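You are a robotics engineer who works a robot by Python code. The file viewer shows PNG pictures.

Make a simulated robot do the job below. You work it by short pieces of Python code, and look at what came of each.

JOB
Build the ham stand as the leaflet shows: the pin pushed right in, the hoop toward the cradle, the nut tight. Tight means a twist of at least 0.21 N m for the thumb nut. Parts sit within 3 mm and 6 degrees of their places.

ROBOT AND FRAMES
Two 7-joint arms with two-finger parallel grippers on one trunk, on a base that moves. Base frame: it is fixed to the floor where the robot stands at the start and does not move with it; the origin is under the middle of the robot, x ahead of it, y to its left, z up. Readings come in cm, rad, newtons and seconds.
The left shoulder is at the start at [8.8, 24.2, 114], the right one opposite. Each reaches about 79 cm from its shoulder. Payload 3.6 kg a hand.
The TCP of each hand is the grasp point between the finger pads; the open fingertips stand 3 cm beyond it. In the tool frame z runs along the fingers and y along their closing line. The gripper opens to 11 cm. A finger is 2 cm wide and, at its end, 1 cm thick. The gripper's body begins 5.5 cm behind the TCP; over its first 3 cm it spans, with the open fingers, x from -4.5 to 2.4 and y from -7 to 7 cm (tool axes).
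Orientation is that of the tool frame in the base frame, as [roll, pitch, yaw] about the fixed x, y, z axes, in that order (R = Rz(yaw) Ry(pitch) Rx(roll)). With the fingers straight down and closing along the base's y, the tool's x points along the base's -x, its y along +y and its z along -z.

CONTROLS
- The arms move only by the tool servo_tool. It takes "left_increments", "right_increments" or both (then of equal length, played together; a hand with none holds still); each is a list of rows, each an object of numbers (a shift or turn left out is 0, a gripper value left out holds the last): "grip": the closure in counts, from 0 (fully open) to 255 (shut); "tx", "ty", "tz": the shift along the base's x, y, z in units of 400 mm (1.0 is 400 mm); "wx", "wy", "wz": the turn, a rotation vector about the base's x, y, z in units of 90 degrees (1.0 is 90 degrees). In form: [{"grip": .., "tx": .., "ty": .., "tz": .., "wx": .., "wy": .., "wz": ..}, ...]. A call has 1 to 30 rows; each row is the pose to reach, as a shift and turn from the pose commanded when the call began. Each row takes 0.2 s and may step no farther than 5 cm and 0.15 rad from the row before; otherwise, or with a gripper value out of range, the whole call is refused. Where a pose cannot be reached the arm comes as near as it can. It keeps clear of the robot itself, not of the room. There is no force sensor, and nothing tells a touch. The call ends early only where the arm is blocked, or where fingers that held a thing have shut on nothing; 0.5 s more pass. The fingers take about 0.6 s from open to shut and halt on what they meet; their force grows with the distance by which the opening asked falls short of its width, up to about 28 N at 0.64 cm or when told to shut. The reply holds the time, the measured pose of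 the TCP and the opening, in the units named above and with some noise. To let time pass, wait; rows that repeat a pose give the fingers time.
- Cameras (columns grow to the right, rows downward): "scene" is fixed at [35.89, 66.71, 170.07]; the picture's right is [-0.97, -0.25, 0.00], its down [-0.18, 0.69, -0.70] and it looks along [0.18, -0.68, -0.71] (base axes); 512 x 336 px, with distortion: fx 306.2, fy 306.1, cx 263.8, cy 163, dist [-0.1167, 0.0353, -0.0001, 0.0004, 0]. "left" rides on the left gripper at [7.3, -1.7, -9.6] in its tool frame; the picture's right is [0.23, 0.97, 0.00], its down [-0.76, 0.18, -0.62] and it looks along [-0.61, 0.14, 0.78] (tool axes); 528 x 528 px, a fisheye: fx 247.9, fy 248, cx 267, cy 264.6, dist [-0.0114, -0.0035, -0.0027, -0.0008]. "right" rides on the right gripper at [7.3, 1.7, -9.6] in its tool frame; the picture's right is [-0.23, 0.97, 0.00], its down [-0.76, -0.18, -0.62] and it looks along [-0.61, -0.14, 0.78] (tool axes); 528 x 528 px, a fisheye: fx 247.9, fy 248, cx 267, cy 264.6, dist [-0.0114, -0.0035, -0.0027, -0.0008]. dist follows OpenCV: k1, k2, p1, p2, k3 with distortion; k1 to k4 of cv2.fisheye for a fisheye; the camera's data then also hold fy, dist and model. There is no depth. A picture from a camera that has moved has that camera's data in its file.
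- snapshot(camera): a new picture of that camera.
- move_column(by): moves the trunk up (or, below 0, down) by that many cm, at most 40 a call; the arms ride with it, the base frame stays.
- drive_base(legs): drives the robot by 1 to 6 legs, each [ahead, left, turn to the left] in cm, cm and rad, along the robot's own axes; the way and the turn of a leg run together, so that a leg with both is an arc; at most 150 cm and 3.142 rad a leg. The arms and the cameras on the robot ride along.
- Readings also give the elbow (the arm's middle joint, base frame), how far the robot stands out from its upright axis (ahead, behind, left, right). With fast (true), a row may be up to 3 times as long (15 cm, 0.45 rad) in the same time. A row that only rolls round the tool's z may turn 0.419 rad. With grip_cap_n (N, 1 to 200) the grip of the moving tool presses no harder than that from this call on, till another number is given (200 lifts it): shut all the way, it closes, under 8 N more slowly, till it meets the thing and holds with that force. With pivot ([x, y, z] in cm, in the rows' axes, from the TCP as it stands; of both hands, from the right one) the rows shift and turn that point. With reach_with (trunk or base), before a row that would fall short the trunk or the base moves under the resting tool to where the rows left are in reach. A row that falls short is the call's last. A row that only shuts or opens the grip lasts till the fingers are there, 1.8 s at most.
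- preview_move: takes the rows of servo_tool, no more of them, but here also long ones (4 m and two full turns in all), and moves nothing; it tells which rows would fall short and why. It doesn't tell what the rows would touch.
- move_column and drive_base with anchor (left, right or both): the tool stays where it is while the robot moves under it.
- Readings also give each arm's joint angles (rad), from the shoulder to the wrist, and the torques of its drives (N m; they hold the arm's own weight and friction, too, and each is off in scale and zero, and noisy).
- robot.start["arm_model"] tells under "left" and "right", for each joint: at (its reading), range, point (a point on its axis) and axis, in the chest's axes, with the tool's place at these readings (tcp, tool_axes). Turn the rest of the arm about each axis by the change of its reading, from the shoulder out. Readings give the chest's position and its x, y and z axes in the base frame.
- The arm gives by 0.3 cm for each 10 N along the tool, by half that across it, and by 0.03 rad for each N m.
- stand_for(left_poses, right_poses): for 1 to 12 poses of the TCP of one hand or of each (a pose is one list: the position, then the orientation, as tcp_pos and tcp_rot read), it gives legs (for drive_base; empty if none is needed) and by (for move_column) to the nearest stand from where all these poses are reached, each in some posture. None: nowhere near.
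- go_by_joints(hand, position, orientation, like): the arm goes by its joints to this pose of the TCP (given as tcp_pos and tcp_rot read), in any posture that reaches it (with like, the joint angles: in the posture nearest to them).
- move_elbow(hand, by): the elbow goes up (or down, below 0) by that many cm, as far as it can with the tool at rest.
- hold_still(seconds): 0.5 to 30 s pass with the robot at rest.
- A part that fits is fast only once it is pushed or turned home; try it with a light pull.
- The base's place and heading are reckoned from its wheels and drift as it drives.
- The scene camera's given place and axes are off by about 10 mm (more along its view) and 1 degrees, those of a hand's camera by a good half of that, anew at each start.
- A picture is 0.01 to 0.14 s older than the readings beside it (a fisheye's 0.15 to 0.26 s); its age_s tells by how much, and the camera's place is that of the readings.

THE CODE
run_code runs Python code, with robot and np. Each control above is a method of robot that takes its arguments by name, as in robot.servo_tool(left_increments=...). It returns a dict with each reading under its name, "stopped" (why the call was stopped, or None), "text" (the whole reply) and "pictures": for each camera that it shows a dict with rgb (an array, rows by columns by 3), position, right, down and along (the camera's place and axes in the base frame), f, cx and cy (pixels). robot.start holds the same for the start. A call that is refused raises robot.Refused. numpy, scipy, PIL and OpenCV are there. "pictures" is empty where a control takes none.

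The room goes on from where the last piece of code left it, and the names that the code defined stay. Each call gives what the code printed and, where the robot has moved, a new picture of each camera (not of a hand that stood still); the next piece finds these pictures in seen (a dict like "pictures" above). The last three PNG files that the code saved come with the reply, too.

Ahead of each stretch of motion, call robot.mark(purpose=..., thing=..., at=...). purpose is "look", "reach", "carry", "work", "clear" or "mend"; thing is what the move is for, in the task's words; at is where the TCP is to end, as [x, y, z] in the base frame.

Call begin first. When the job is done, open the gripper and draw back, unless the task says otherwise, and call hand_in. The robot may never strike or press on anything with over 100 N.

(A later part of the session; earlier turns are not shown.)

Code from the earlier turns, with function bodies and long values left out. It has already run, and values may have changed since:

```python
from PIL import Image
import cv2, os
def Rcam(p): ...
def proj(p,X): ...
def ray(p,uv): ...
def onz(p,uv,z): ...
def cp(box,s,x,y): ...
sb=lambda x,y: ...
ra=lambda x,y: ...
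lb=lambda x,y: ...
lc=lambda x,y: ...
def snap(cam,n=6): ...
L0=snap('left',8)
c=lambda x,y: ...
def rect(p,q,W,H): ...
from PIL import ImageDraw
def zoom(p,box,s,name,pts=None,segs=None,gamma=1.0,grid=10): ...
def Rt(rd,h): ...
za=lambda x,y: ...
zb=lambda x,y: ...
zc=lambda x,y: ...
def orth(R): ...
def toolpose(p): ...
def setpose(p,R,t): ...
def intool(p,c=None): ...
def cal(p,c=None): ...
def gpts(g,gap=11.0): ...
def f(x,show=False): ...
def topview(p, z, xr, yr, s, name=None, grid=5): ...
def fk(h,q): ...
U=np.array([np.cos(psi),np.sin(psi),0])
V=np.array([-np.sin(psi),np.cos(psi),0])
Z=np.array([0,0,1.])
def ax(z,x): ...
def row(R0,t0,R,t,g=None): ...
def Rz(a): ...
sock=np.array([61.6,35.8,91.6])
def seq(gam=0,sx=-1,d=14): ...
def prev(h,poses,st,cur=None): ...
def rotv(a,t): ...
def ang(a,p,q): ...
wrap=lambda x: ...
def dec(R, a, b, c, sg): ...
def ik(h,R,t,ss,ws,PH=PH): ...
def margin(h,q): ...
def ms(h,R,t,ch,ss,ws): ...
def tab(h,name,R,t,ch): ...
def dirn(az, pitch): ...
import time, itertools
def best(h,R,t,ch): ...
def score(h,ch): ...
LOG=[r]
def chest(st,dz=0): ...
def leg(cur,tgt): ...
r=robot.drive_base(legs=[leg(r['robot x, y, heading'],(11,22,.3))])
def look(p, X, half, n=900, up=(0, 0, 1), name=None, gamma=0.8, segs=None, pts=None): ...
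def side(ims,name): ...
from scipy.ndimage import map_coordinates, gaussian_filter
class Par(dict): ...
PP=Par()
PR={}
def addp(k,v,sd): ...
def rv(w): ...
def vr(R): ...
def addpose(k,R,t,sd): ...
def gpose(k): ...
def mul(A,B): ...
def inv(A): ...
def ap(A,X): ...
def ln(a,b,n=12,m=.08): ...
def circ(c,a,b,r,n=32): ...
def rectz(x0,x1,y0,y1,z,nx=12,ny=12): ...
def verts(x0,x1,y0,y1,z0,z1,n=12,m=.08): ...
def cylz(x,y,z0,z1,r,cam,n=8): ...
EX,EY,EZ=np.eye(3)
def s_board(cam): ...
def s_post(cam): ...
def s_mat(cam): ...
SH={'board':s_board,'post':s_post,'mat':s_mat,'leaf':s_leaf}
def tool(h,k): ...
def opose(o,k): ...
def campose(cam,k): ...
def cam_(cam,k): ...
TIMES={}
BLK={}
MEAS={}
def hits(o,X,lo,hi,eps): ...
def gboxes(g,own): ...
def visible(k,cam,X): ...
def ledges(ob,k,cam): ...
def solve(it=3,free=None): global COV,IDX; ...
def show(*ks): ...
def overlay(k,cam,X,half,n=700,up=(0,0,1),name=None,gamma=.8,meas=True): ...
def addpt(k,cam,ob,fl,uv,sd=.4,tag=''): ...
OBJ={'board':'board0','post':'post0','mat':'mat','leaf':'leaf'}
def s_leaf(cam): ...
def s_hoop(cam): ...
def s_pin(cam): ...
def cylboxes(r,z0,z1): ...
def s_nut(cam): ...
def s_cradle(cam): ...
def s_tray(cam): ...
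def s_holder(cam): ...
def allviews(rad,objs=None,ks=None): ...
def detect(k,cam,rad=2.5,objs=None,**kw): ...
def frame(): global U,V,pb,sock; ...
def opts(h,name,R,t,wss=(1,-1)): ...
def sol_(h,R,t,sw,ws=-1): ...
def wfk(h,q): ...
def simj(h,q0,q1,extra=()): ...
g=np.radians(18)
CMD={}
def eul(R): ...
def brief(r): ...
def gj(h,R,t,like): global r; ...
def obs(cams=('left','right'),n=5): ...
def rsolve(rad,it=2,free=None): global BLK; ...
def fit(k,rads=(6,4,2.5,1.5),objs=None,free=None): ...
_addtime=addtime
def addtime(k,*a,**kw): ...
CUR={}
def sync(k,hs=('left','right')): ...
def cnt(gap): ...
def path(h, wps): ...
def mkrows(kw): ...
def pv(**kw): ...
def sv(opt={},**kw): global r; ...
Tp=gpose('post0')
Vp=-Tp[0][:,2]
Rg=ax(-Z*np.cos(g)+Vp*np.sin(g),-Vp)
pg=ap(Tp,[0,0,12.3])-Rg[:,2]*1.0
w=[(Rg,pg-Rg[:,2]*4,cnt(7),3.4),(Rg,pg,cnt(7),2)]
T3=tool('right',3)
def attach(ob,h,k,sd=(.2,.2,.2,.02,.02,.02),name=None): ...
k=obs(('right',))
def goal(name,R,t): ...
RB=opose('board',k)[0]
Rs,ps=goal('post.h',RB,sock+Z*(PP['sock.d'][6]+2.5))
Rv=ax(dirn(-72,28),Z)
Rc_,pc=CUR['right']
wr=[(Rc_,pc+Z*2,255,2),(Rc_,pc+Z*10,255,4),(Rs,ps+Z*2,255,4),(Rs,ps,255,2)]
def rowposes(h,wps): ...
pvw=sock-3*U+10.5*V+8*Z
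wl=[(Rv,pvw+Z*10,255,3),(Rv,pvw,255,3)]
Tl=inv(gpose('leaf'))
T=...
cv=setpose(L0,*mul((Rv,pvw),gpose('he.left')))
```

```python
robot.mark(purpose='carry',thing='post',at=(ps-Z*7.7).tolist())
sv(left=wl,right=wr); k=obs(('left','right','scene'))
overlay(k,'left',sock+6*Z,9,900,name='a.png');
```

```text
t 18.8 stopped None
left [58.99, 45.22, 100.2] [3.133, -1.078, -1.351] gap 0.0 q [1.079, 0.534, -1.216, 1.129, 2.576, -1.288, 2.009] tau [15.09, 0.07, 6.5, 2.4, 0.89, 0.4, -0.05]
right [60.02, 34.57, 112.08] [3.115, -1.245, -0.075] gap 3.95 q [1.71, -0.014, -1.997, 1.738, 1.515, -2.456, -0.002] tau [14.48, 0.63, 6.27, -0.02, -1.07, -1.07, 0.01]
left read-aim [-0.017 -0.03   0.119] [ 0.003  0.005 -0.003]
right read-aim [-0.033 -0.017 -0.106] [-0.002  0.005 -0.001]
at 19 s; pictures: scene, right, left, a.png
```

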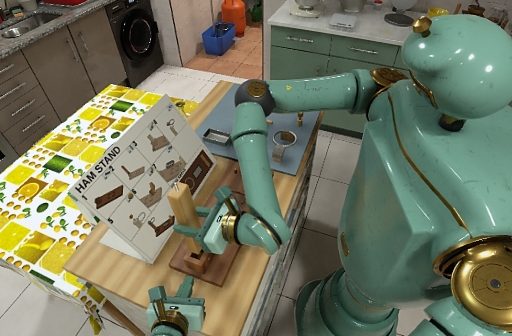

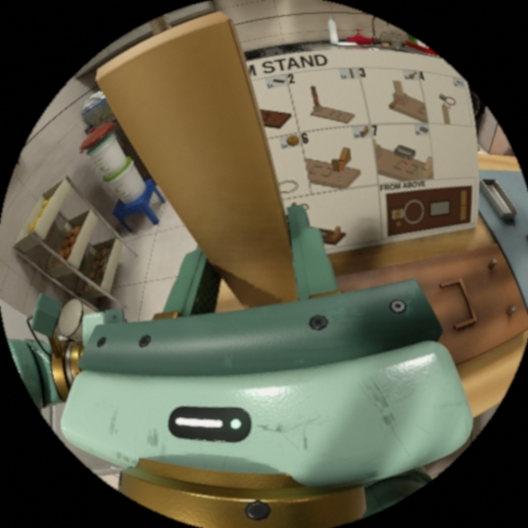

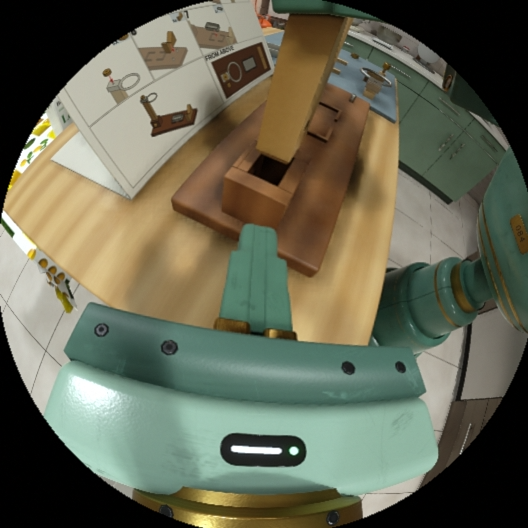

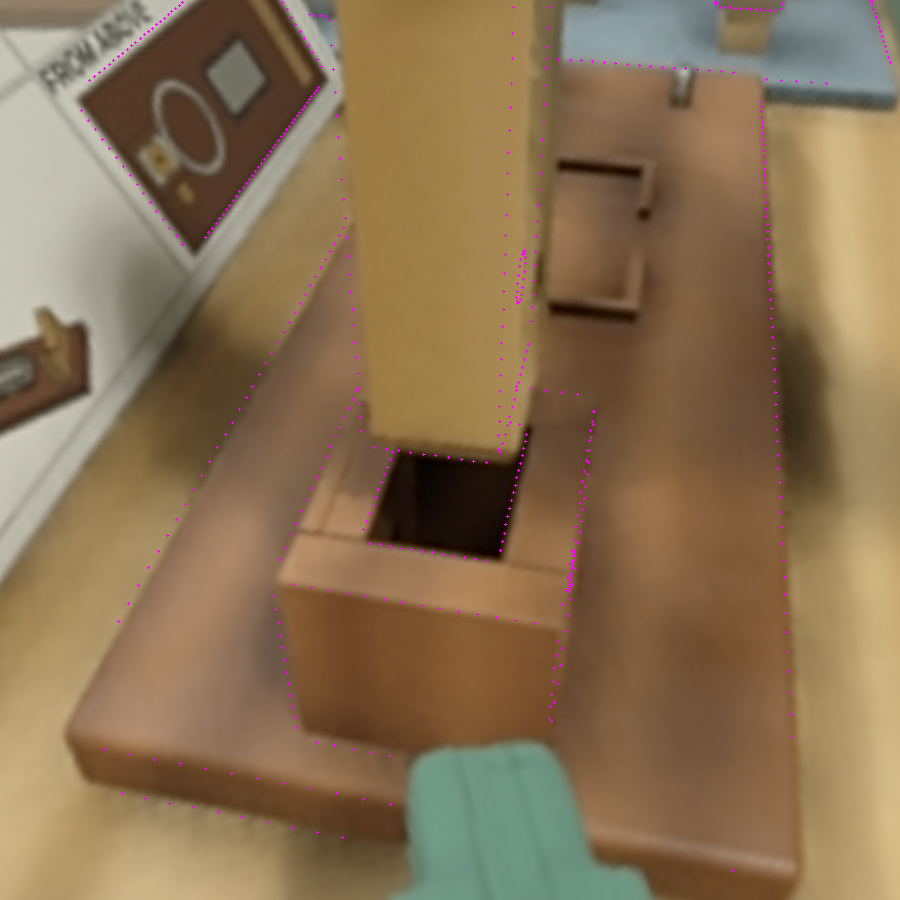

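```python
addp('post.c',[.15,.4,.15,.4],[.05,.1,.05,.1])
def s_post(cam):
    a,b,Lp,hz,hr,sr,sl=PP['post.d']; a/=2;b/=2; c0_,l0,c1_,l1=PP['post.c']
    E=verts(-a,a,-b,b,0,Lp,70,.025)+rectz(-a+c0_,a-c0_,-b+c0_,b-c0_,0,10,14)+rectz(-a+c1_,a-c1_,-b+c1_,b-c1_,Lp,10,14)+[circ([s*a,0,hz],EY,EZ,hr,20) for s in (1,-1)]+cylz(0,0,Lp,Lp+sl,sr,cam)
    return E,[circ([0,0,Lp+sl],EX,EY,sr,12)],[([-a,-b,l0],[a,b,Lp-l1]),([-a+c0_,-b+c0_,0],[a-c0_,b-c0_,1]),([-a+c1_,-b+c1_,Lp-1],[a-c1_,b-c1_,Lp])]
SH['post']=s_post
TIMES[k]['pic'].pop('scene'); TIMES[k]['skip']['right']+=['cradle','nut','pin','hoop','holder']
fit(k,(7,5,3),objs=('post','board','leaf')); fit(k,(2,1.5))
for rad in (2,1.5): allviews(rad); rsolve(rad)
show('he.right','he.left',f'left@{k}',f'right@{k}','post.h','post.d','post.c','board0','board.d','sock.d')
def relpost(k):
    T=mul(inv(opose('board',k)),opose('post',k)); print('post foot vs socket',T[1]-[*PP['sock.d'][:2],0],'rot',vr(T[0])); return T
relpost(k)
overlay(k,'left',sock+6*Z,6.5,1100,name='a.png'); overlay(k,'right',sock+22*Z-4*V,9,1000,name='b.png');
```

```text
he.right [ 7.051  2.311 -9.793  0.    -0.    -0.004] +- [0.029 0.028 0.048 0.001 0.002 0.001]
he.left [ 7.898 -1.197 -9.348 -0.003 -0.002  0.005] +- [0.031 0.02  0.049 0.001 0.002 0.002]
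left@6 [ 59.061  45.245 100.249  -0.003   0.002   0.001] +- [0.07  0.078 0.061 0.002 0.002 0.002]
right@6 [ 59.984  34.582 112.119   0.003   0.     -0.005] +- [0.069 0.067 0.064 0.002 0.002 0.002]
post.h [-11.534   0.106   4.68   -0.001   0.004  -0.005] +- [0.036 0.033 0.056 0.004 0.002 0.002]
post.d [ 2.57   3.993 22.817  2.67   0.446  0.24   1.8  ] +- [0.016 0.015 0.035 0.041 0.02  0.012 0.3  ]
post.c [0.206 0.4   0.138 0.4  ] +- [0.024 0.1   0.016 0.1  ]
board0 [59.28  18.145 92.193  0.     0.    -0.008] +- [0.057 0.054 0.063 0.    0.    0.002]
board.d [15.772 41.606  1.8  ] +- [0.032 0.059 0.3  ]
sock.d [ 0.022 16.408  2.723  4.127  1.299  1.311  5.071  3.     0.45 ] +- [0.022 0.027 0.017 0.026 0.016 0.015 0.023 0.5   0.1  ]
post foot vs socket [-0.171 -0.155  7.502] rot [-0.009  0.014  0.003]
at 19 s; pictures: a.png, b.png
```

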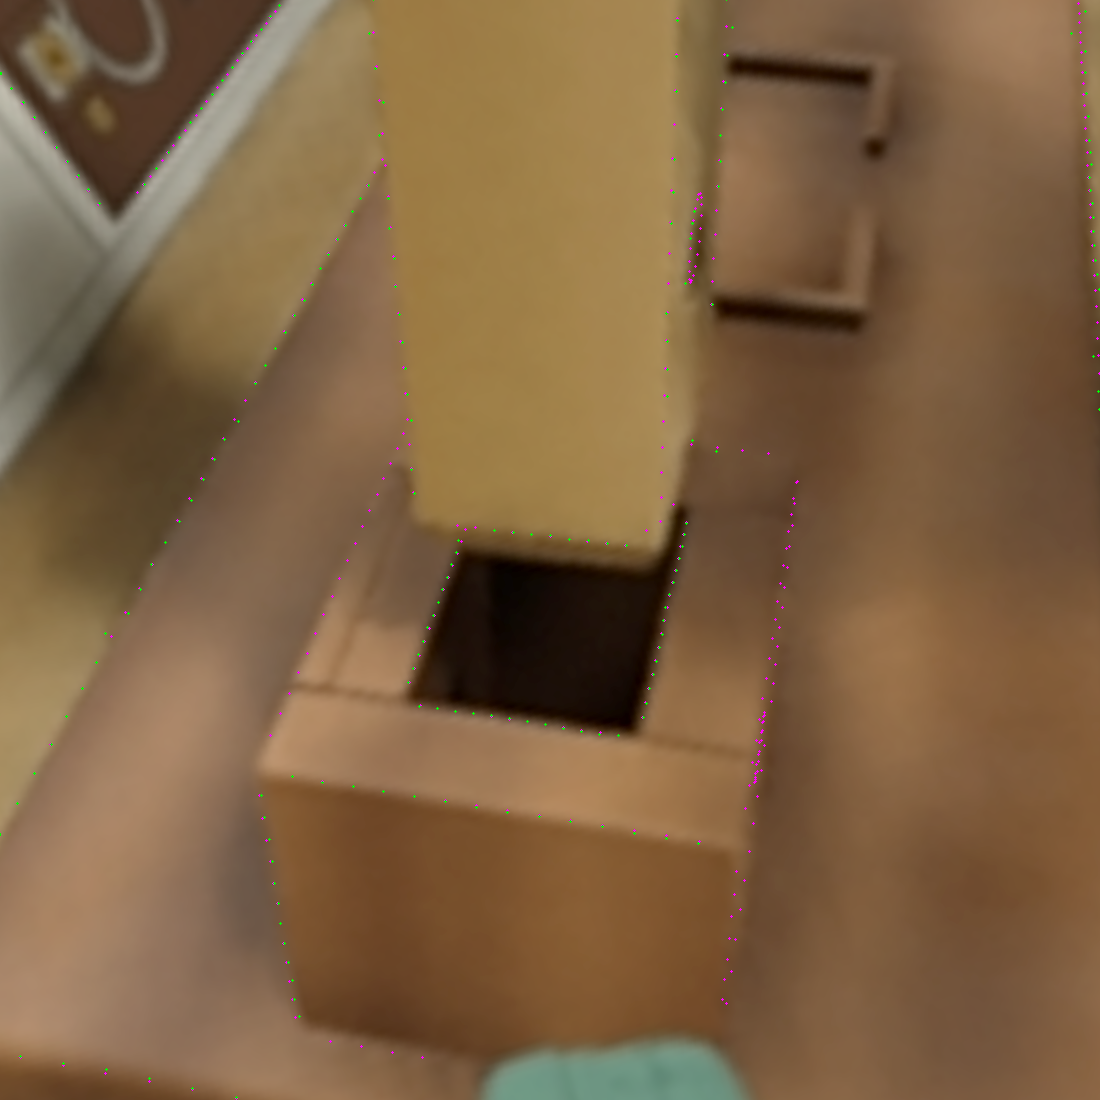

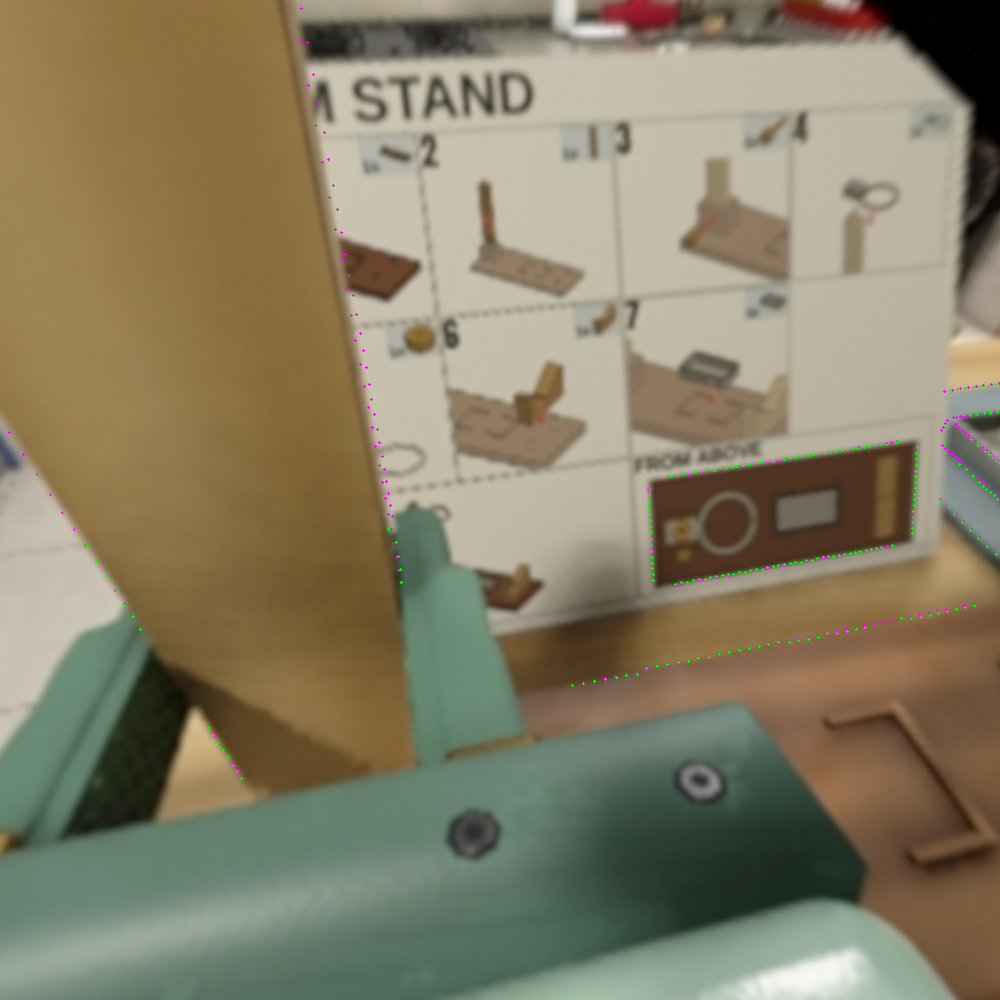

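```python
def s_post(cam):
    a,b,Lp,hz,hr,sr,sl=PP['post.d']; a/=2;b/=2; c0_,l0,c1_,l1=PP['post.c']
    E=verts(-a,a,-b,b,0,Lp,70,.025)+rectz(-a+c0_,a-c0_,-b+c0_,b-c0_,0,10,14)+rectz(-a+c1_,a-c1_,-b+c1_,b-c1_,Lp,10,14)+[circ([s*a,0,hz],EY,EZ,hr,20) for s in (1,-1)]+cylz(0,0,Lp,Lp+sl,sr,cam)+rectz(-a,a,-b,b,l0,10,14)+rectz(-a,a,-b,b,Lp-l1,10,14)
    return E,[circ([0,0,Lp+sl],EX,EY,sr,12)],[([-a,-b,l0],[a,b,Lp-l1]),([-a+c0_,-b+c0_,0],[a-c0_,b-c0_,1]),([-a+c1_,-b+c1_,Lp-1],[a-c1_,b-c1_,Lp])]
SH['post']=s_post
Bi=inv(gpose('board0')); zb_=PP['board0'][2]
vp=look(cam_('left',2),[62,25,92],25,1000)
for q in [(582,446),(622,562),(829,503),(783,396),(654,433),(696,541)]: print(ap(Bi,onz(vp,q,zb_+.4)))
for q in [(917,333),(988,467)]: print('peg',ap(Bi,onz(vp,q,zb_+2)))
vp=look(cam_('left',6),sock+6*Z,6.5,1100)
for q in [(868,315),(892,60),(876,150),(870,205)]: print(ap(Bi,onz(vp,q,zb_+.4)))
vp=look(cam_('right',6),sock+22*Z-4*V,9,1000)
for q in [(828,717),(898,705),(995,838),(910,852)]: print(ap(Bi,onz(vp,q,zb_+.4)))
Bc=gpose('board0')
side([look(cam_(c_,k_),ap(Bc,[0,-2,0]),8,500) for c_,k_ in (('left',6),('right',6),('left',0))],'a.png')
side([look(cam_(c_,k_),ap(Bc,[0,-16.5,1]),7,500) for c_,k_ in (('right',3),('right',6),('left',0))],'b.png')
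a=TIMES[5]['pic']['right']['rgb'].astype(float);b=TIMES[6]['pic']['right']['rgb'].astype(float)
Image.fromarray(np.concatenate([a,b],1).astype(np.uint8)[:320]).resize((2112,640),Image.BICUBIC).save('c.png')
```

```text
[3.405 2.318 0.4  ]
[-3.069  2.474  0.4  ]
[-3.112 -8.333  0.4  ]
[ 3.124 -8.529  0.4  ]
[ 3.042 -1.418  0.4  ]
[-3.089 -1.328  0.4  ]
peg [  3.822 -15.828   2.   ]
peg [ -4.109 -15.757   2.   ]
[-3.386  2.16   0.4  ]
[-3.228 -9.286  0.4  ]
[-3.126 -4.617  0.4  ]
[-3.15  -2.132  0.4  ]
[ 3.29  -4.896  0.4  ]
[ 3.104 -8.697  0.4  ]
[-3.227 -8.691  0.4  ]
[-2.918 -4.743  0.4  ]
at 19 s; pictures: a.png, b.png
```

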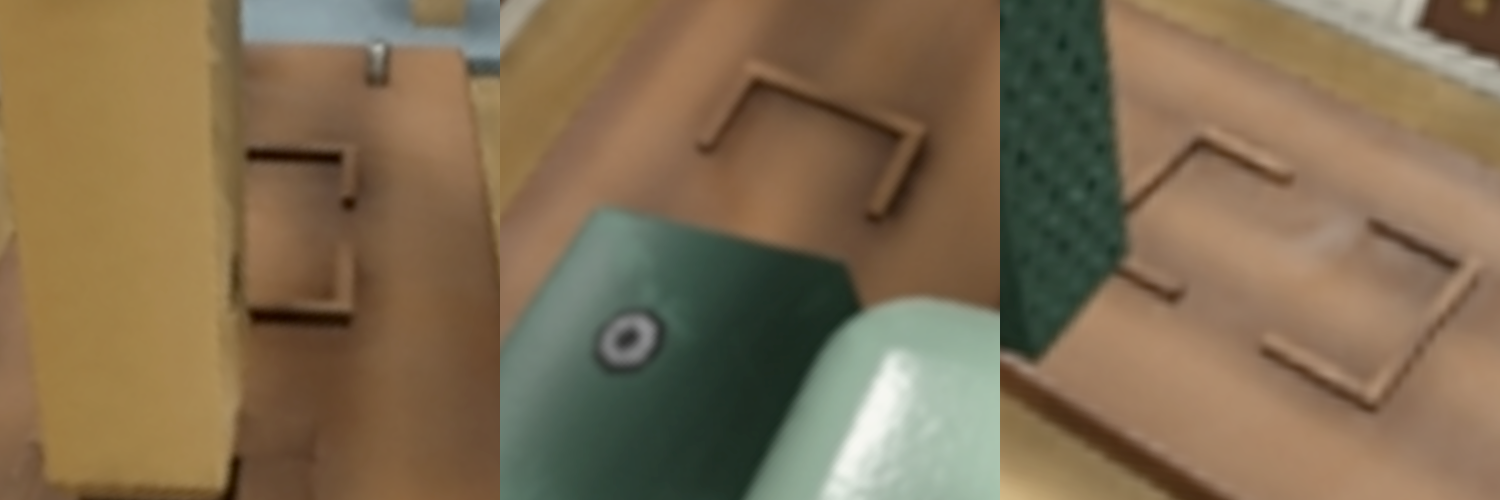

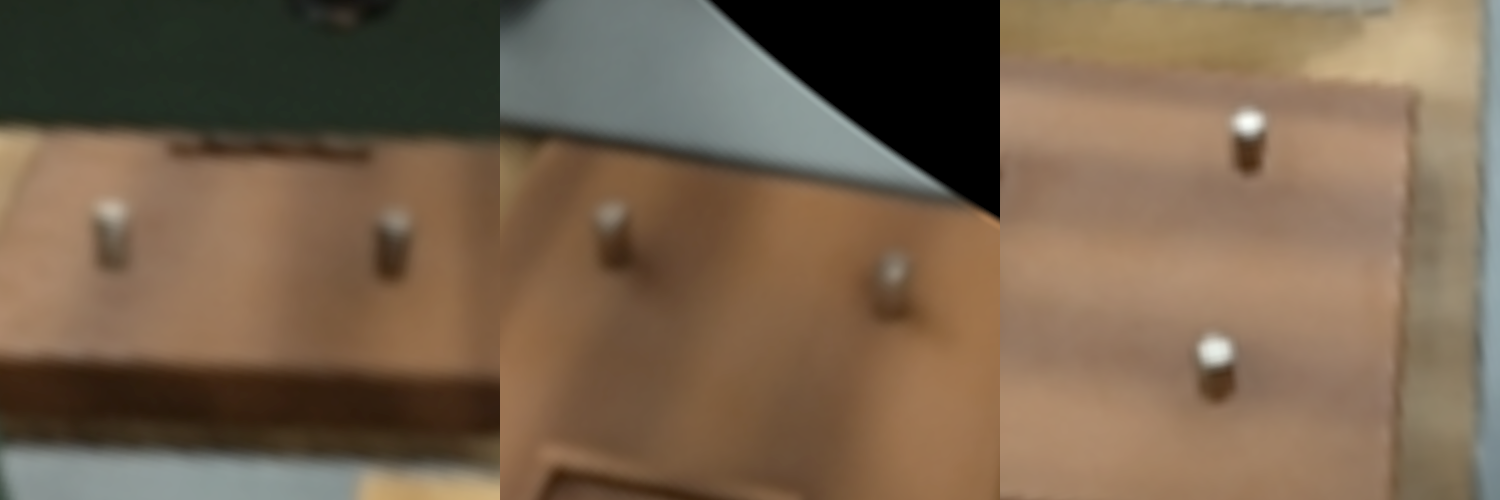

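```python
addp('frame.d',[-3.1,5.8,10.4,.4,.45,1.7],[.2,.2,.2,.08,.1,.2]); addp('peg.d',[3.95,-15.9,.38,1.5],[.1,.2,.05,.3])
_sb=s_board
def s_board2(cam):
    E,N,B=_sb(cam); cy,ix,iy,t,h,gp=PP['frame.d']; a,b=ix/2,iy/2; px,py,pr,ph=PP['peg.d']
    E=E+[N[4]]; N=N[:4]+N[5:]
    for s in (1,-1):
        for o in (0,t):
            for z,Lst in ((h,E),(0,E)):
                Lst+=[ln([-a-o,cy+s*(b+o),z],[a+o,cy+s*(b+o),z],14)]+[ln([q*(a+o),cy+s*gp,z],[q*(a+o),cy+s*(b+o),z],10) for q in (1,-1)]
        ys=sorted([cy+s*b,cy+s*(b+t)]); y2=sorted([cy+s*gp,cy+s*(b+t)])
        B=B+[([-a-t,ys[0],-.1],[a+t,ys[1],h]),([-a-t,y2[0],-.1],[-a,y2[1],h]),([a,y2[0],-.1],[a+t,y2[1],h])]
        E+=cylz(s*px,py,0,ph,pr,cam)
    return E,N,B
SH['board']=s_board2
LS=10; LX,LY=np.meshgrid(np.arange(0,30,1/LS),np.arange(-20.6,20.6,1/LS),indexing='ij'); LP=np.stack([LX,LY,0*LX],-1)
def leaftex(k,cam):
    p=cam_(cam,k); T=gpose('leaf'); X=ap(T,LP.reshape(-1,3)).reshape(LP.shape); uv=proj(p,X).astype(np.float32)
    im=cv2.remap(p['rgb'].astype(np.float32).mean(2),uv[...,0],uv[...,1],cv2.INTER_CUBIC)
    Xs=X[::4,::4]; vis=visible(k,cam,Xs.reshape(-1,3)).reshape(Xs.shape[:2]); vis=np.kron(vis,np.ones((4,4)))[:X.shape[0],:X.shape[1]]>0
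    H,W=p['rgb'].shape[:2]; vis&=(uv[...,0]>3)&(uv[...,0]<W-4)&(uv[...,1]>3)&(uv[...,1]<H-4)&((X-p['position'])@p['along']>0)
    if cam!='scene': vis&=np.hypot(uv[...,0]-267,uv[...,1]-264.6)<260
    if (p['position']-T[1])@T[0][:,2]<0: vis[:]=False
    return im,vis,uv
def leafmatch(A,B):
    ia,va,ua=leaftex(*A); ib,vb,ub=leaftex(*B); w=14
    m=cv2.erode((va&vb).astype(np.uint8),np.ones((2*w+13,2*w+13)),borderValue=0)
    if not m.any(): return None
    pts=cv2.goodFeaturesToTrack(gaussian_filter(ia,2.5),60,.02,20,mask=m,blockSize=15); out=[]
    for x,y in ([] if pts is None else pts[:,0].astype(int)):
        sv_=[np.linalg.svd(np.array([u[y+1,x]-u[y,x],u[y,x+1]-u[y,x]]))[1][1] for u in (ua,ub)]
        if min(sv_)<.2: continue
        sg=[1/s for s in sv_]; tt=max(sg)*1.05; sl=np.s_[y-w-6:y+w+7,x-w-6:x+w+7]
        a=gaussian_filter(ia[sl],np.sqrt(tt**2-sg[0]**2)*.8); b=gaussian_filter(ib[sl],np.sqrt(tt**2-sg[1]**2)*.8)
        cc=cv2.matchTemplate(b,a[6:-6,6:-6],cv2.TM_CCOEFF_NORMED); j,i=np.unravel_index(cc.argmax(),cc.shape)
        if cc.max()<.93 or min(i,j)<1 or max(i,j)>11: continue
        n=cc[j-1:j+2,i-1:i+2].astype(float); gr=np.array([n[1,2]-n[1,0],n[2,1]-n[0,1]])/2; xy=(n[2,2]+n[0,0]-n[0,2]-n[2,0])/4
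        Hs=np.array([[n[1,2]+n[1,0]-2*n[1,1],xy],[xy,n[2,1]+n[0,1]-2*n[1,1]]]); ev=np.linalg.eigvalsh(Hs)
        if ev[1]>ev[0]*.15: continue
        d=-np.linalg.solve(Hs,gr)+[i-6,j-6]
        out.append([*ua[y,x],*[map_coordinates(ub[...,c_],[[y+d[1]],[x+d[0]]],order=1)[0] for c_ in (0,1)],1/(0.2*np.hypot(*sg)/LS)])
    return np.array(out) if len(out)>=3 else None
def rays(p,uv): return np.array([Rcam(p).T@ray(p,u) for u in uv])
def addleaf(A,B):
    M=leafmatch(A,B); BLK.pop(('leaf',A,B),None)
    if M is None: return 0
    ra_=rays(TIMES[A[0]]['pic'][A[1]],M[:,:2]); rb_=rays(TIMES[B[0]]['pic'][B[1]],M[:,2:4])
    def hit(V_,rr):
        R,t=mul(inv(gpose('leaf')),campose(V_[1],V_[0])); d=rr@R.T; return t[:2]-d[:,:2]*(t[2]/d[:,2])[:,None]
    BLK[('leaf',A,B)]=lambda:(((hit(A,ra_)-hit(B,rb_))*M[:,4:5]).ravel(),np.full(2*len(M),.8),2)
    return len(M)
REF=[(2,'left'),(2,'right'),(1,'left'),(1,'scene'),(6,'right'),(6,'left')]
print([addleaf(a,b) for a,b in itertools.combinations(REF,2)],[addleaf(a,b) for a in [(0,'left'),(0,'right'),(1,'right')] for b in REF[:2]])
def flush(name,zc,axis=1,sd=(.02,.003)):
    def fn():
        T=gpose(name); n=T[0][:,axis]; return np.array([ap(T,zc)[1]/sd[0],n[0]/sd[1],n[2]/sd[1]]),np.ones(3),5
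    BLK[('flush',name)]=fn
flush('post.h',[0,0,12.3]); addpose('post.h5',*gpose('post.h'),[.2]*3+[.02]*3); TIMES[5]['obj']['post']=('right','post.h5'); flush('post.h5',[0,0,12.3])
for key in [x for x in MEAS if x[2]=='post' and x[0]>=4]: BLK.pop(key);MEAS.pop(key)
PP['post.d'][2]=23.1; PP['post.c'][:]=[.15,.3,.15,.3]; PR['post.c'][0][:]=[.15,.3,.15,.3]
for n_ in ('post0','post.h','post.h5'): PP[n_][:3]-=gpose(n_)[0][:,2]*.15
for rad in (4,3,2,1.5): allviews(rad if rad<3 else 2,ks=[0,1,2,3]); allviews(rad,ks=[4,5,6]); rsolve(min(rad,2.5))
show('he.right','he.left',f'left@{k}',f'right@{k}','post.h','post.h5','post.d','post.c','board0','board.d','sock.d','frame.d','peg.d'); relpost(k)
print([np.median(np.abs(BLK[x]()[0])).round(1) for x in BLK if x[0]=='leaf'])
overlay(k,'left',sock+6*Z,6.5,1100,name='a.png'); overlay(k,'right',sock+20*Z-2*V,12,1100,name='b.png');
```

```text
[13, 10, 15, 16, 10, 23, 22, 22, 20, 21, 18, 19, 31, 22, 16] [0, 3, 0, 0, 0, 0]
he.right [ 7.058  2.294 -9.791 -0.    -0.001 -0.003] +- [0.029 0.021 0.048 0.001 0.002 0.001]
he.left [ 7.902 -1.185 -9.35  -0.002 -0.003  0.005] +- [0.03  0.018 0.048 0.001 0.002 0.002]
left@6 [ 59.095  45.271 100.357  -0.002   0.002   0.001] +- [0.068 0.075 0.055 0.002 0.002 0.002]
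right@6 [ 59.97   34.556 112.029   0.002  -0.001  -0.003] +- [0.066 0.061 0.059 0.002 0.002 0.002]
post.h [-11.376   0.033   4.649  -0.006   0.004  -0.   ] +- [0.045 0.027 0.054 0.002 0.002 0.002]
post.h5 [-11.619   0.024   4.702  -0.009  -0.      0.006] +- [0.051 0.031 0.079 0.003 0.004 0.002]
post.d [ 2.561  4.005 22.917  2.777  0.434  0.243  1.8  ] +- [0.016 0.016 0.045 0.063 0.025 0.011 0.3  ]
post.c [0.169 0.219 0.149 0.277] +- [0.044 0.057 0.016 0.007]
board0 [59.292 18.183 92.239  0.     0.    -0.01 ] +- [0.056 0.053 0.062 0.    0.    0.001]
board.d [15.773 41.557  1.8  ] +- [0.031 0.058 0.3  ]
sock.d [ 0.021 16.381  2.729  4.108  1.308  1.308  5.076  3.     0.45 ] +- [0.022 0.026 0.016 0.026 0.013 0.015 0.023 0.5   0.1  ]
frame.d [-3.1   5.8  10.4   0.4   0.45  1.7 ] +- [0.2  0.2  0.2  0.08 0.1  0.2 ]
peg.d [  4.008 -16.005   0.505   1.501] +- [0.015 0.035 0.012 0.3  ]
post foot vs socket [-0.175 -0.134  7.527] rot [-0.008  0.014  0.   ]
[np.float64(0.3), np.float64(0.3), np.float64(0.1), np.float64(0.4), np.float64(0.2), np.float64(0.4), np.float64(0.4), np.float64(0.3), np.float64(0.4), np.float64(0.2), np.float64(0.3), np.float64(0.2), np.float64(0.3), np.float64(0.2), np.float64(0.1), np.float64(0.8)]
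at 19 s; pictures: a.png, b.png
```

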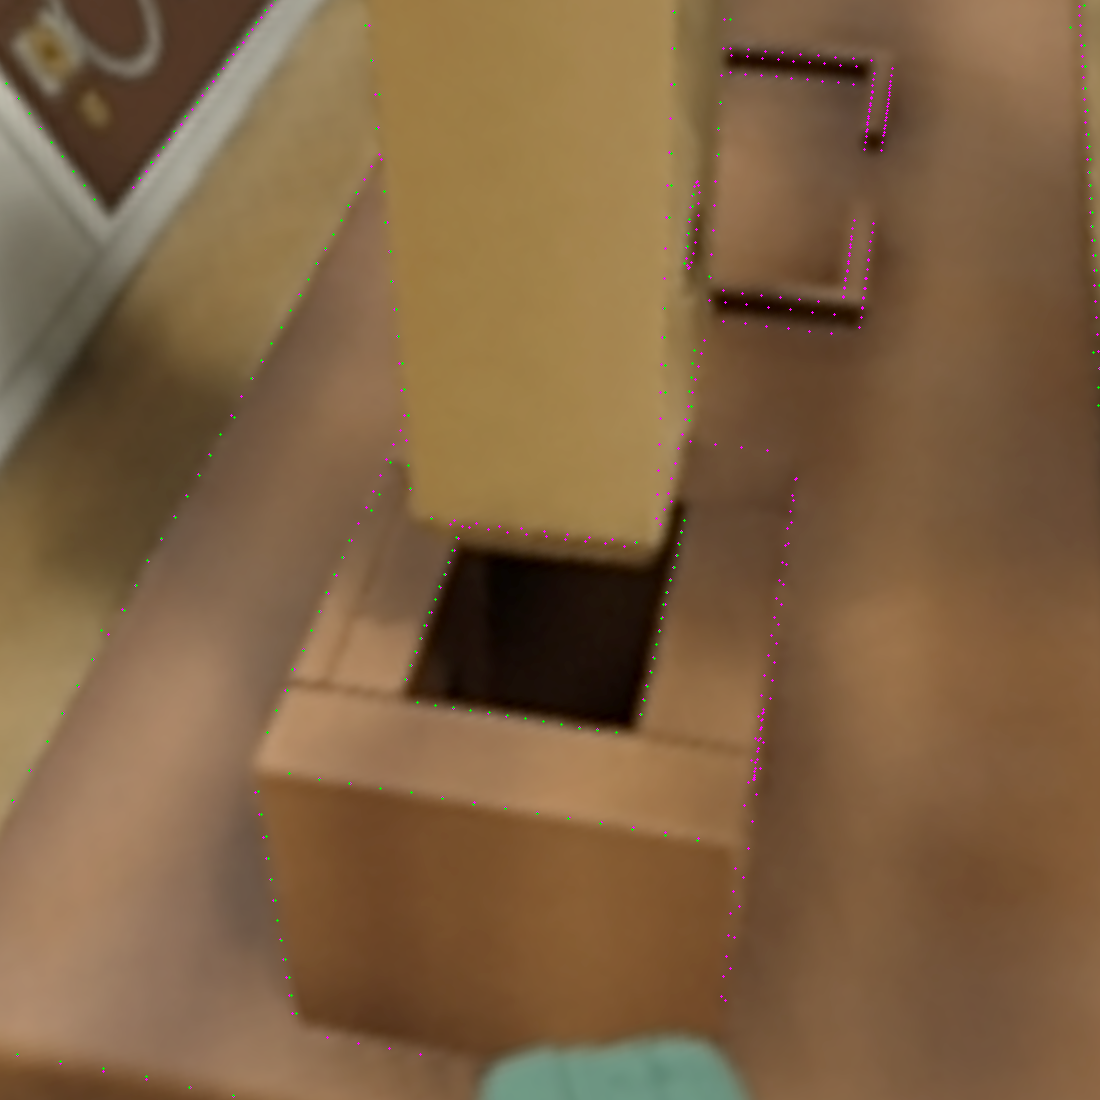

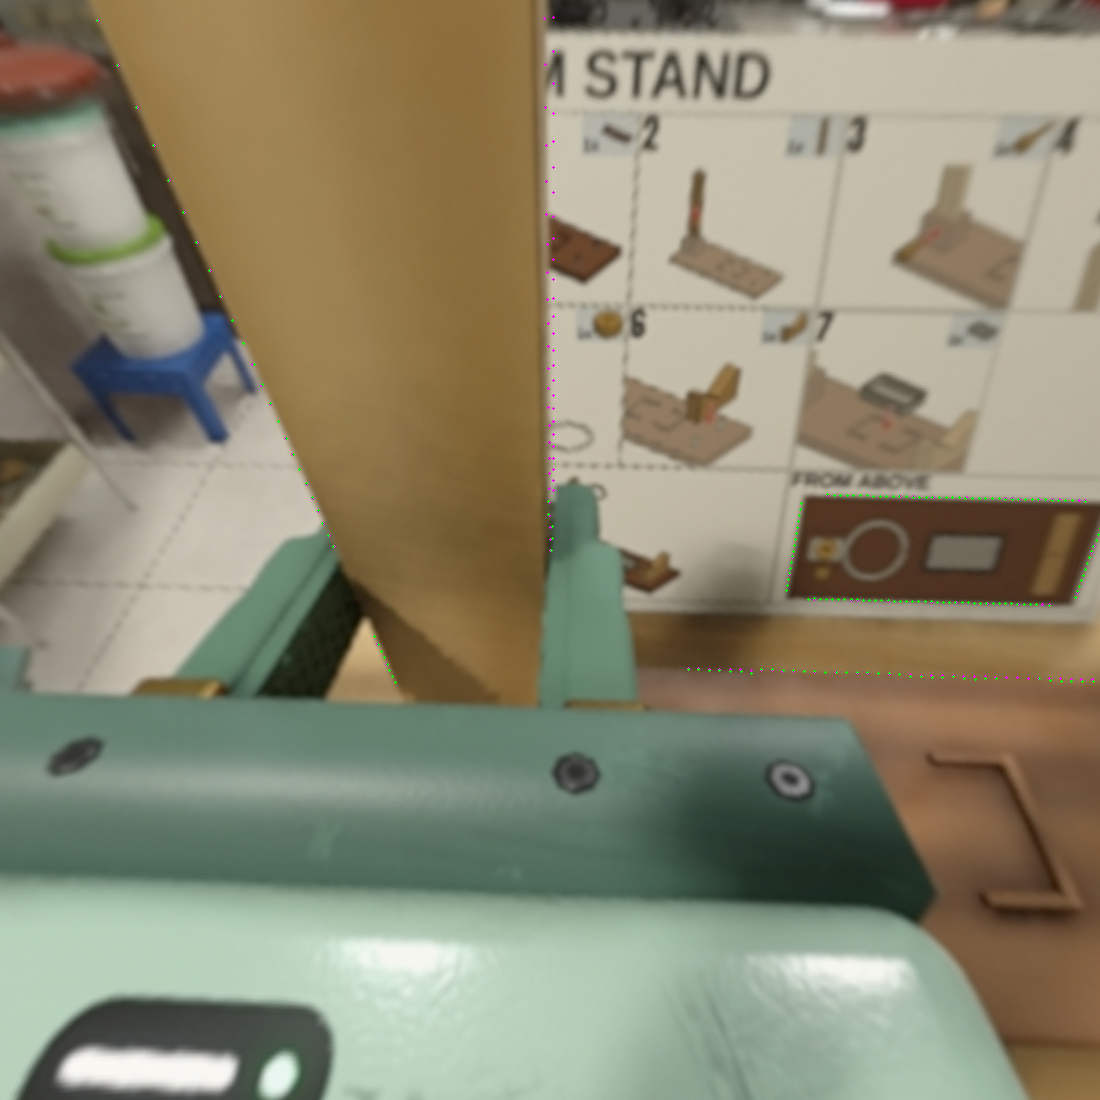

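```python
def addedge(k,cam,ob,j,uvs,sd=.3,tag=''):
    uvs=np.array(uvs,float).reshape(-1,2)
    def fn():
        if callable(j): T=opose(ob,k); e=j()
        else: T,E,N=ledges(ob,k,cam); e=(E+N)[j]
        q=proj(cam_(cam,k),ap(T,e)); out=[]
        for u in uvs:
            i=np.argmin(np.linalg.norm((q[1:]+q[:-1])/2-u,axis=1)); t=q[i+1]-q[i]; t=t/np.linalg.norm(t); d=u-q[i]; out.append(d[0]*t[1]-d[1]*t[0])
        return np.array(out),np.full(len(out),1/sd),8*sd
    BLK[(k,cam,ob,'edge',tag or j)]=fn; return fn()[0]
def plane(p,T,xr,yr,s,gamma=.8,grid=1):
    xs=np.arange(xr[0],xr[1],1/s); ys=np.arange(yr[1],yr[0],-1/s); X,Y=np.meshgrid(xs,ys)
    uv=proj(p,ap(T,np.stack([X,Y,0*X],-1))).astype(np.float32)
    im=Image.fromarray((255*(cv2.remap(p['rgb'],uv[...,0],uv[...,1],cv2.INTER_CUBIC)/255.)**gamma).astype(np.uint8)); d=ImageDraw.Draw(im)
    for x in np.arange(np.ceil(xr[0]/grid)*grid,xr[1],grid):
        for y in np.arange(np.ceil(yr[0]/grid)*grid,yr[1],grid):
            a,b=(x-xr[0])*s,(yr[1]-y)*s; d.ellipse([a-1,b-1,a+1,b+1],fill=(0,0,255))
            if x==np.ceil(xr[0]/grid)*grid: d.text((0,b),'%g'%y,fill=(0,0,255))
        d.text(((x-xr[0])*s,0),'%g'%x,fill=(0,0,255))
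    return im
ims=[]
for k_ in (3,4,5,6):
    T=mul(opose('post',k_),(np.array([-EY,EZ,-EX]).T,np.array([-PP['post.d'][0]/2,0,0])))
    ims.append(plane(cam_('right',k_),T,(-3.5,3.5),(-1,27),42))
side(ims,'a.png')
```

```text
at 19 s; pictures: a.png
```

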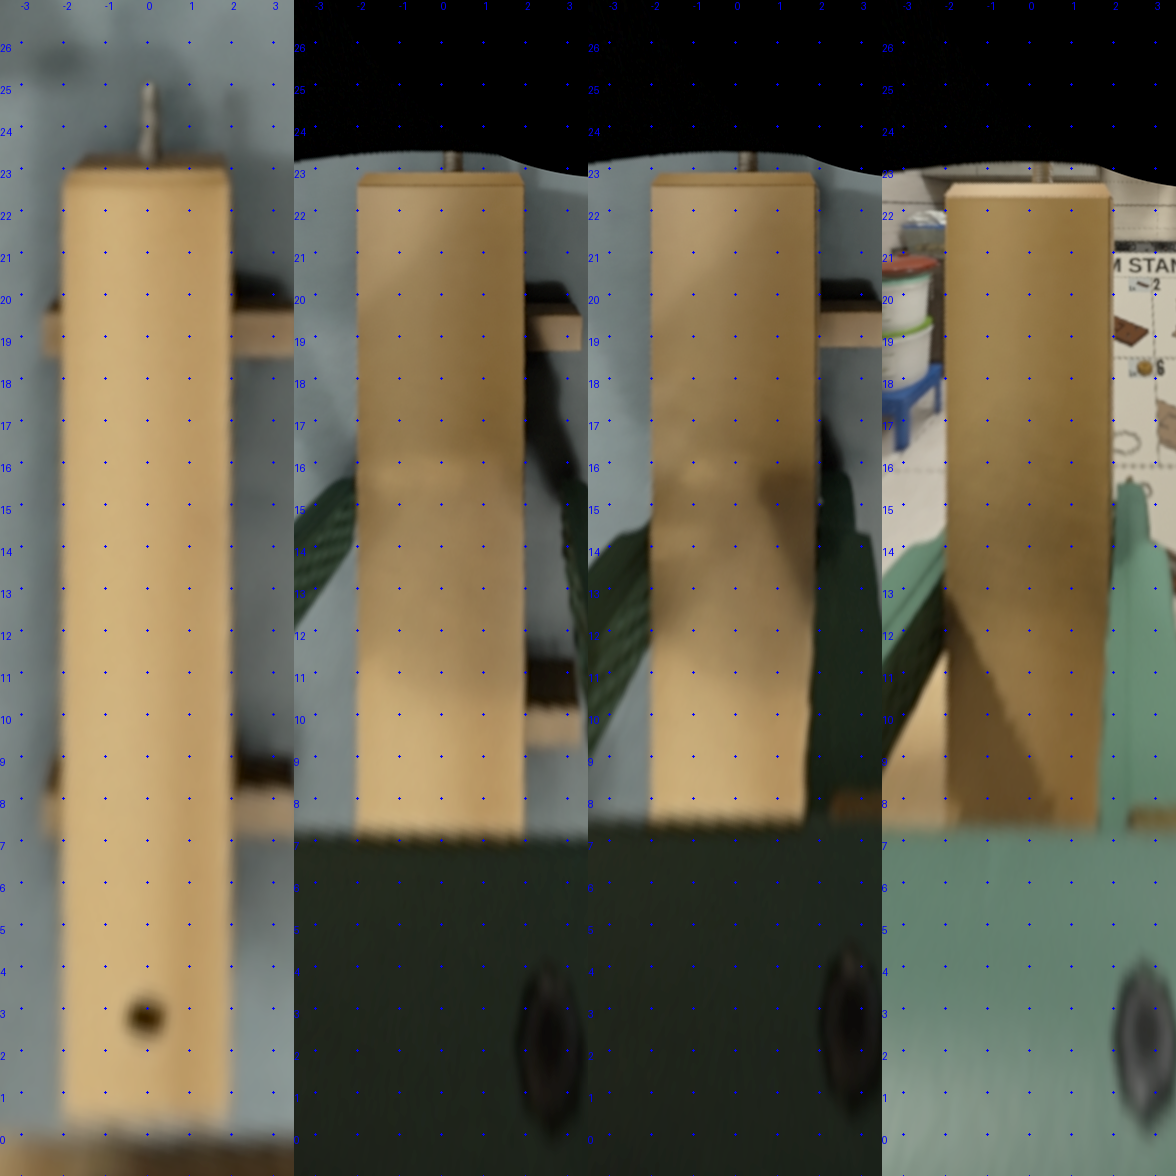

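```python
T=opose('post',6); pc_=cam_('right',6); a_=PP['post.d'][0]/2
uv_sil=proj(pc_,ap(T,[[-a_,-2.0,z] for z in (17,19,21)]))
vp=look(cam_('left',6),sock+6*Z,6.5,1100)
uvb=[vp['src'](480,551),vp['src'](640,564)]; uvc=[vp['src'](430,519),vp['src'](640,546)]
TIMES[5]['obj']['post']=('right','post.h'); BLK.pop(('flush','post.h5')); PP['post.h'][:3]-=gpose('post.h')[0][:,2]*.26
print(addedge(6,'right','post',2,uv_sil,.4),addedge(6,'left','post',5,uvb,.3),addedge(6,'left','post',17,uvc,.4))
for rad in (2,1.5): allviews(rad,ks=[4,5,6]); rsolve(rad)
show('he.right','he.left',f'left@{k}',f'right@{k}','post.h','post.d','post.c','board0','board.d','sock.d'); relpost(k)
```

```text
[2.185 2.55  2.909] [ 0.562 -0.402] [-2.41  -2.269]
he.right [ 7.053  2.314 -9.803 -0.    -0.    -0.003] +- [0.029 0.024 0.048 0.001 0.002 0.001]
he.left [ 7.904 -1.196 -9.356 -0.003 -0.003  0.005] +- [0.03  0.018 0.049 0.001 0.002 0.002]
left@6 [ 59.09   45.253 100.341  -0.002   0.002   0.001] +- [0.068 0.075 0.055 0.002 0.002 0.002]
right@6 [ 59.959  34.562 112.048   0.002   0.     -0.002] +- [0.067 0.061 0.056 0.002 0.002 0.002]
post.h [-11.574   0.008   4.745   0.003   0.005  -0.002] +- [0.044 0.026 0.055 0.002 0.002 0.002]
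post.d [ 2.569  3.981 22.88   2.789  0.433  0.242  1.8  ] +- [0.016 0.016 0.045 0.049 0.023 0.011 0.3  ]
post.c [0.127 0.423 0.13  0.318] +- [0.039 0.04  0.018 0.006]
board0 [59.288 18.173 92.239  0.     0.    -0.01 ] +- [0.056 0.054 0.062 0.    0.    0.001]
board.d [15.767 41.555  1.8  ] +- [0.031 0.058 0.3  ]
sock.d [ 0.02  16.38   2.727  4.11   1.308  1.308  5.072  3.     0.45 ] +- [0.022 0.026 0.016 0.026 0.013 0.015 0.023 0.5   0.1  ]
post foot vs socket [-0.17  -0.091  7.327] rot [-0.007  0.013  0.011]
at 19 s; pictures: none, as the robot has not moved
```

```python
def corr(h,ob,k,R,t,base=None): return mul(mul((np.array(R),np.array(t,float)),inv(opose(ob,k))),CUR[h] if base is None else base)
def newfit(k,rads=(4,2.5,1.5),skipr=('cradle','nut','pin','hoop','holder'),skipl=()):
    TIMES[k]['skip']['right']+=list(skipr); TIMES[k]['skip']['left']+=list(skipl)
    fit(k,rads[:-1])
    for cam in TIMES[k]['pic']:
        for b in [(2,'right'),(6,'right'),(6,'left')]: addleaf(b,(k,cam))
    fit(k,rads[-1:])
frame(); RB=opose('board',k)[0]
T=corr('right','post',k,RB@Rz(.005),sock+5.3*Z)
sv(right=[(*T,255,1.2)]); k=obs(); newfit(k); relpost(k); show(f'left@{k}',f'right@{k}')
overlay(k,'left',sock+6*Z,5,900,name='a.png');
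```

```text
t 20.2 stopped None
left [59.0, 45.21, 100.19] [3.133, -1.078, -1.351] gap 0.0 q [1.079, 0.534, -1.216, 1.129, 2.576, -1.288, 2.009] tau [14.69, 0.06, 6.59, 2.32, 0.86, 0.37, -0.08]
right [60.22, 34.61, 109.97] [3.132, -1.257, -0.092] gap 3.95 q [1.669, -0.028, -2.032, 1.707, 1.464, -2.442, 0.016] tau [15.33, -0.01, 6.75, -0.06, -1.06, -1.05, -0.09]
right read-aim [ 0.163  0.014 -0.18 ] [-0.003  0.006  0.004]
post foot vs socket [ 0.039 -0.318  5.18 ] rot [-0.004  0.003  0.01 ]
left@7 [ 59.113  45.281 100.396  -0.001   0.002   0.001] +- [0.055 0.061 0.049 0.002 0.002 0.001]
right@7 [ 60.024  34.337 109.928   0.002  -0.003  -0.001] +- [0.054 0.051 0.053 0.001 0.002 0.001]
at 20 s; pictures: scene, right, a.png
```

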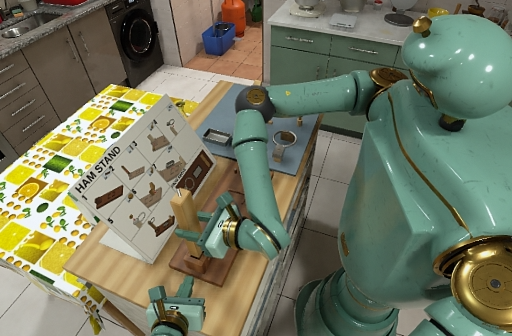

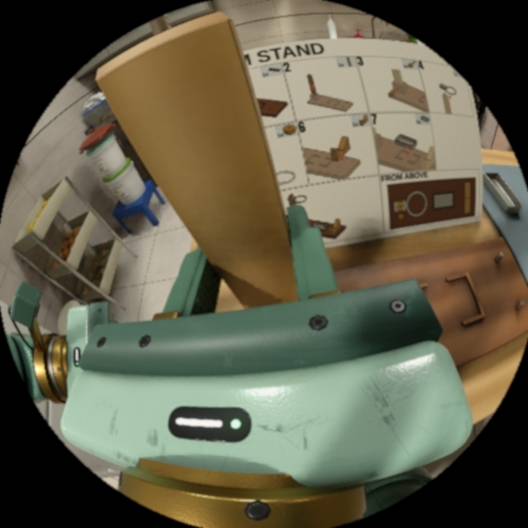

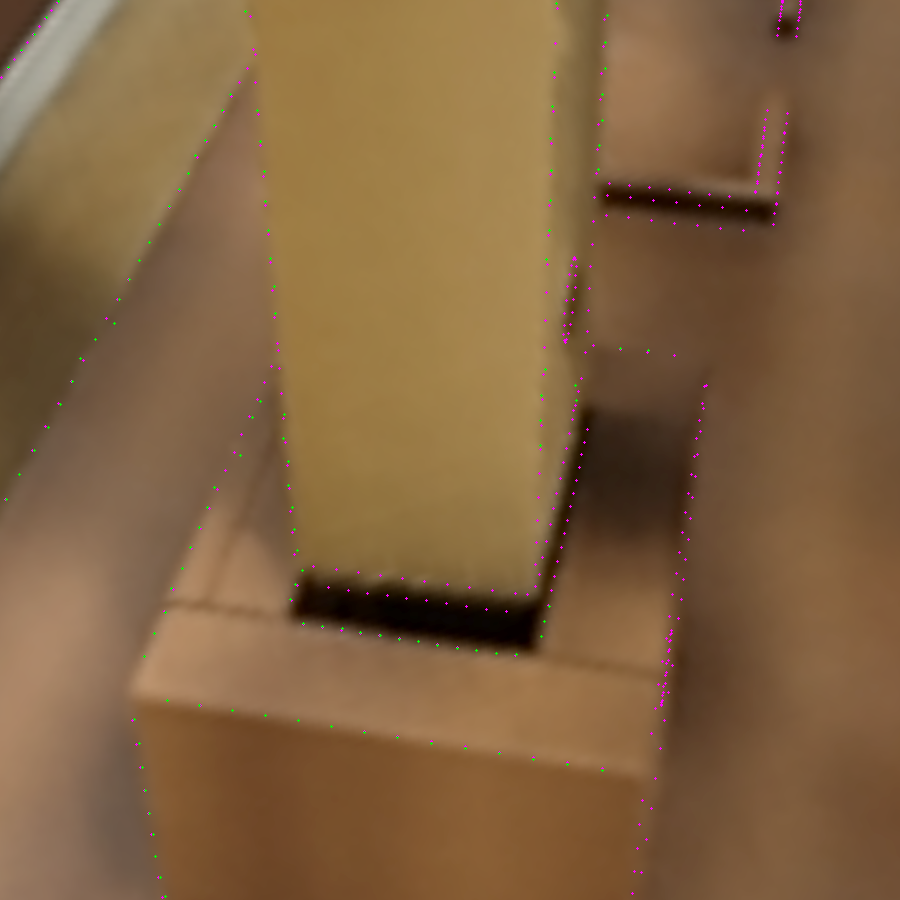

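```python
frame(); R,t=CUR['right']
sv(right=[(R,t+.3*V-.03*U,255,1),(R,t+.3*V-.03*U-.3*Z,255,1)]); k=obs(); newfit(k); relpost(k); show(f'left@{k}',f'right@{k}')
overlay(k,'left',sock+6*Z,5,900,name='a.png');
```

```text
t 21.0 stopped None
left [59.0, 45.19, 100.2] [3.133, -1.078, -1.351] gap 0.0 q [1.079, 0.534, -1.216, 1.129, 2.576, -1.288, 2.009] tau [14.69, 0.03, 6.37, 2.47, 0.9, 0.34, -0.01]
right [60.13, 34.74, 109.67] [3.133, -1.257, -0.092] gap 3.95 q [1.658, -0.037, -2.035, 1.693, 1.452, -2.433, 0.009] tau [15.05, -0.21, 6.3, -0.42, -0.98, -1.05, -0.07]
right read-aim [ 0.072 -0.158 -0.18 ] [-0.003  0.006  0.005]
post foot vs socket [0.096 0.117 4.947] rot [-0.005  0.001  0.008]
left@8 [ 59.11   45.278 100.393  -0.001   0.002   0.   ] +- [0.049 0.053 0.046 0.002 0.002 0.001]
right@8 [ 60.093  34.765 109.692   0.001  -0.004  -0.003] +- [0.048 0.045 0.047 0.001 0.002 0.001]
at 21 s; pictures: scene, right, a.png
```

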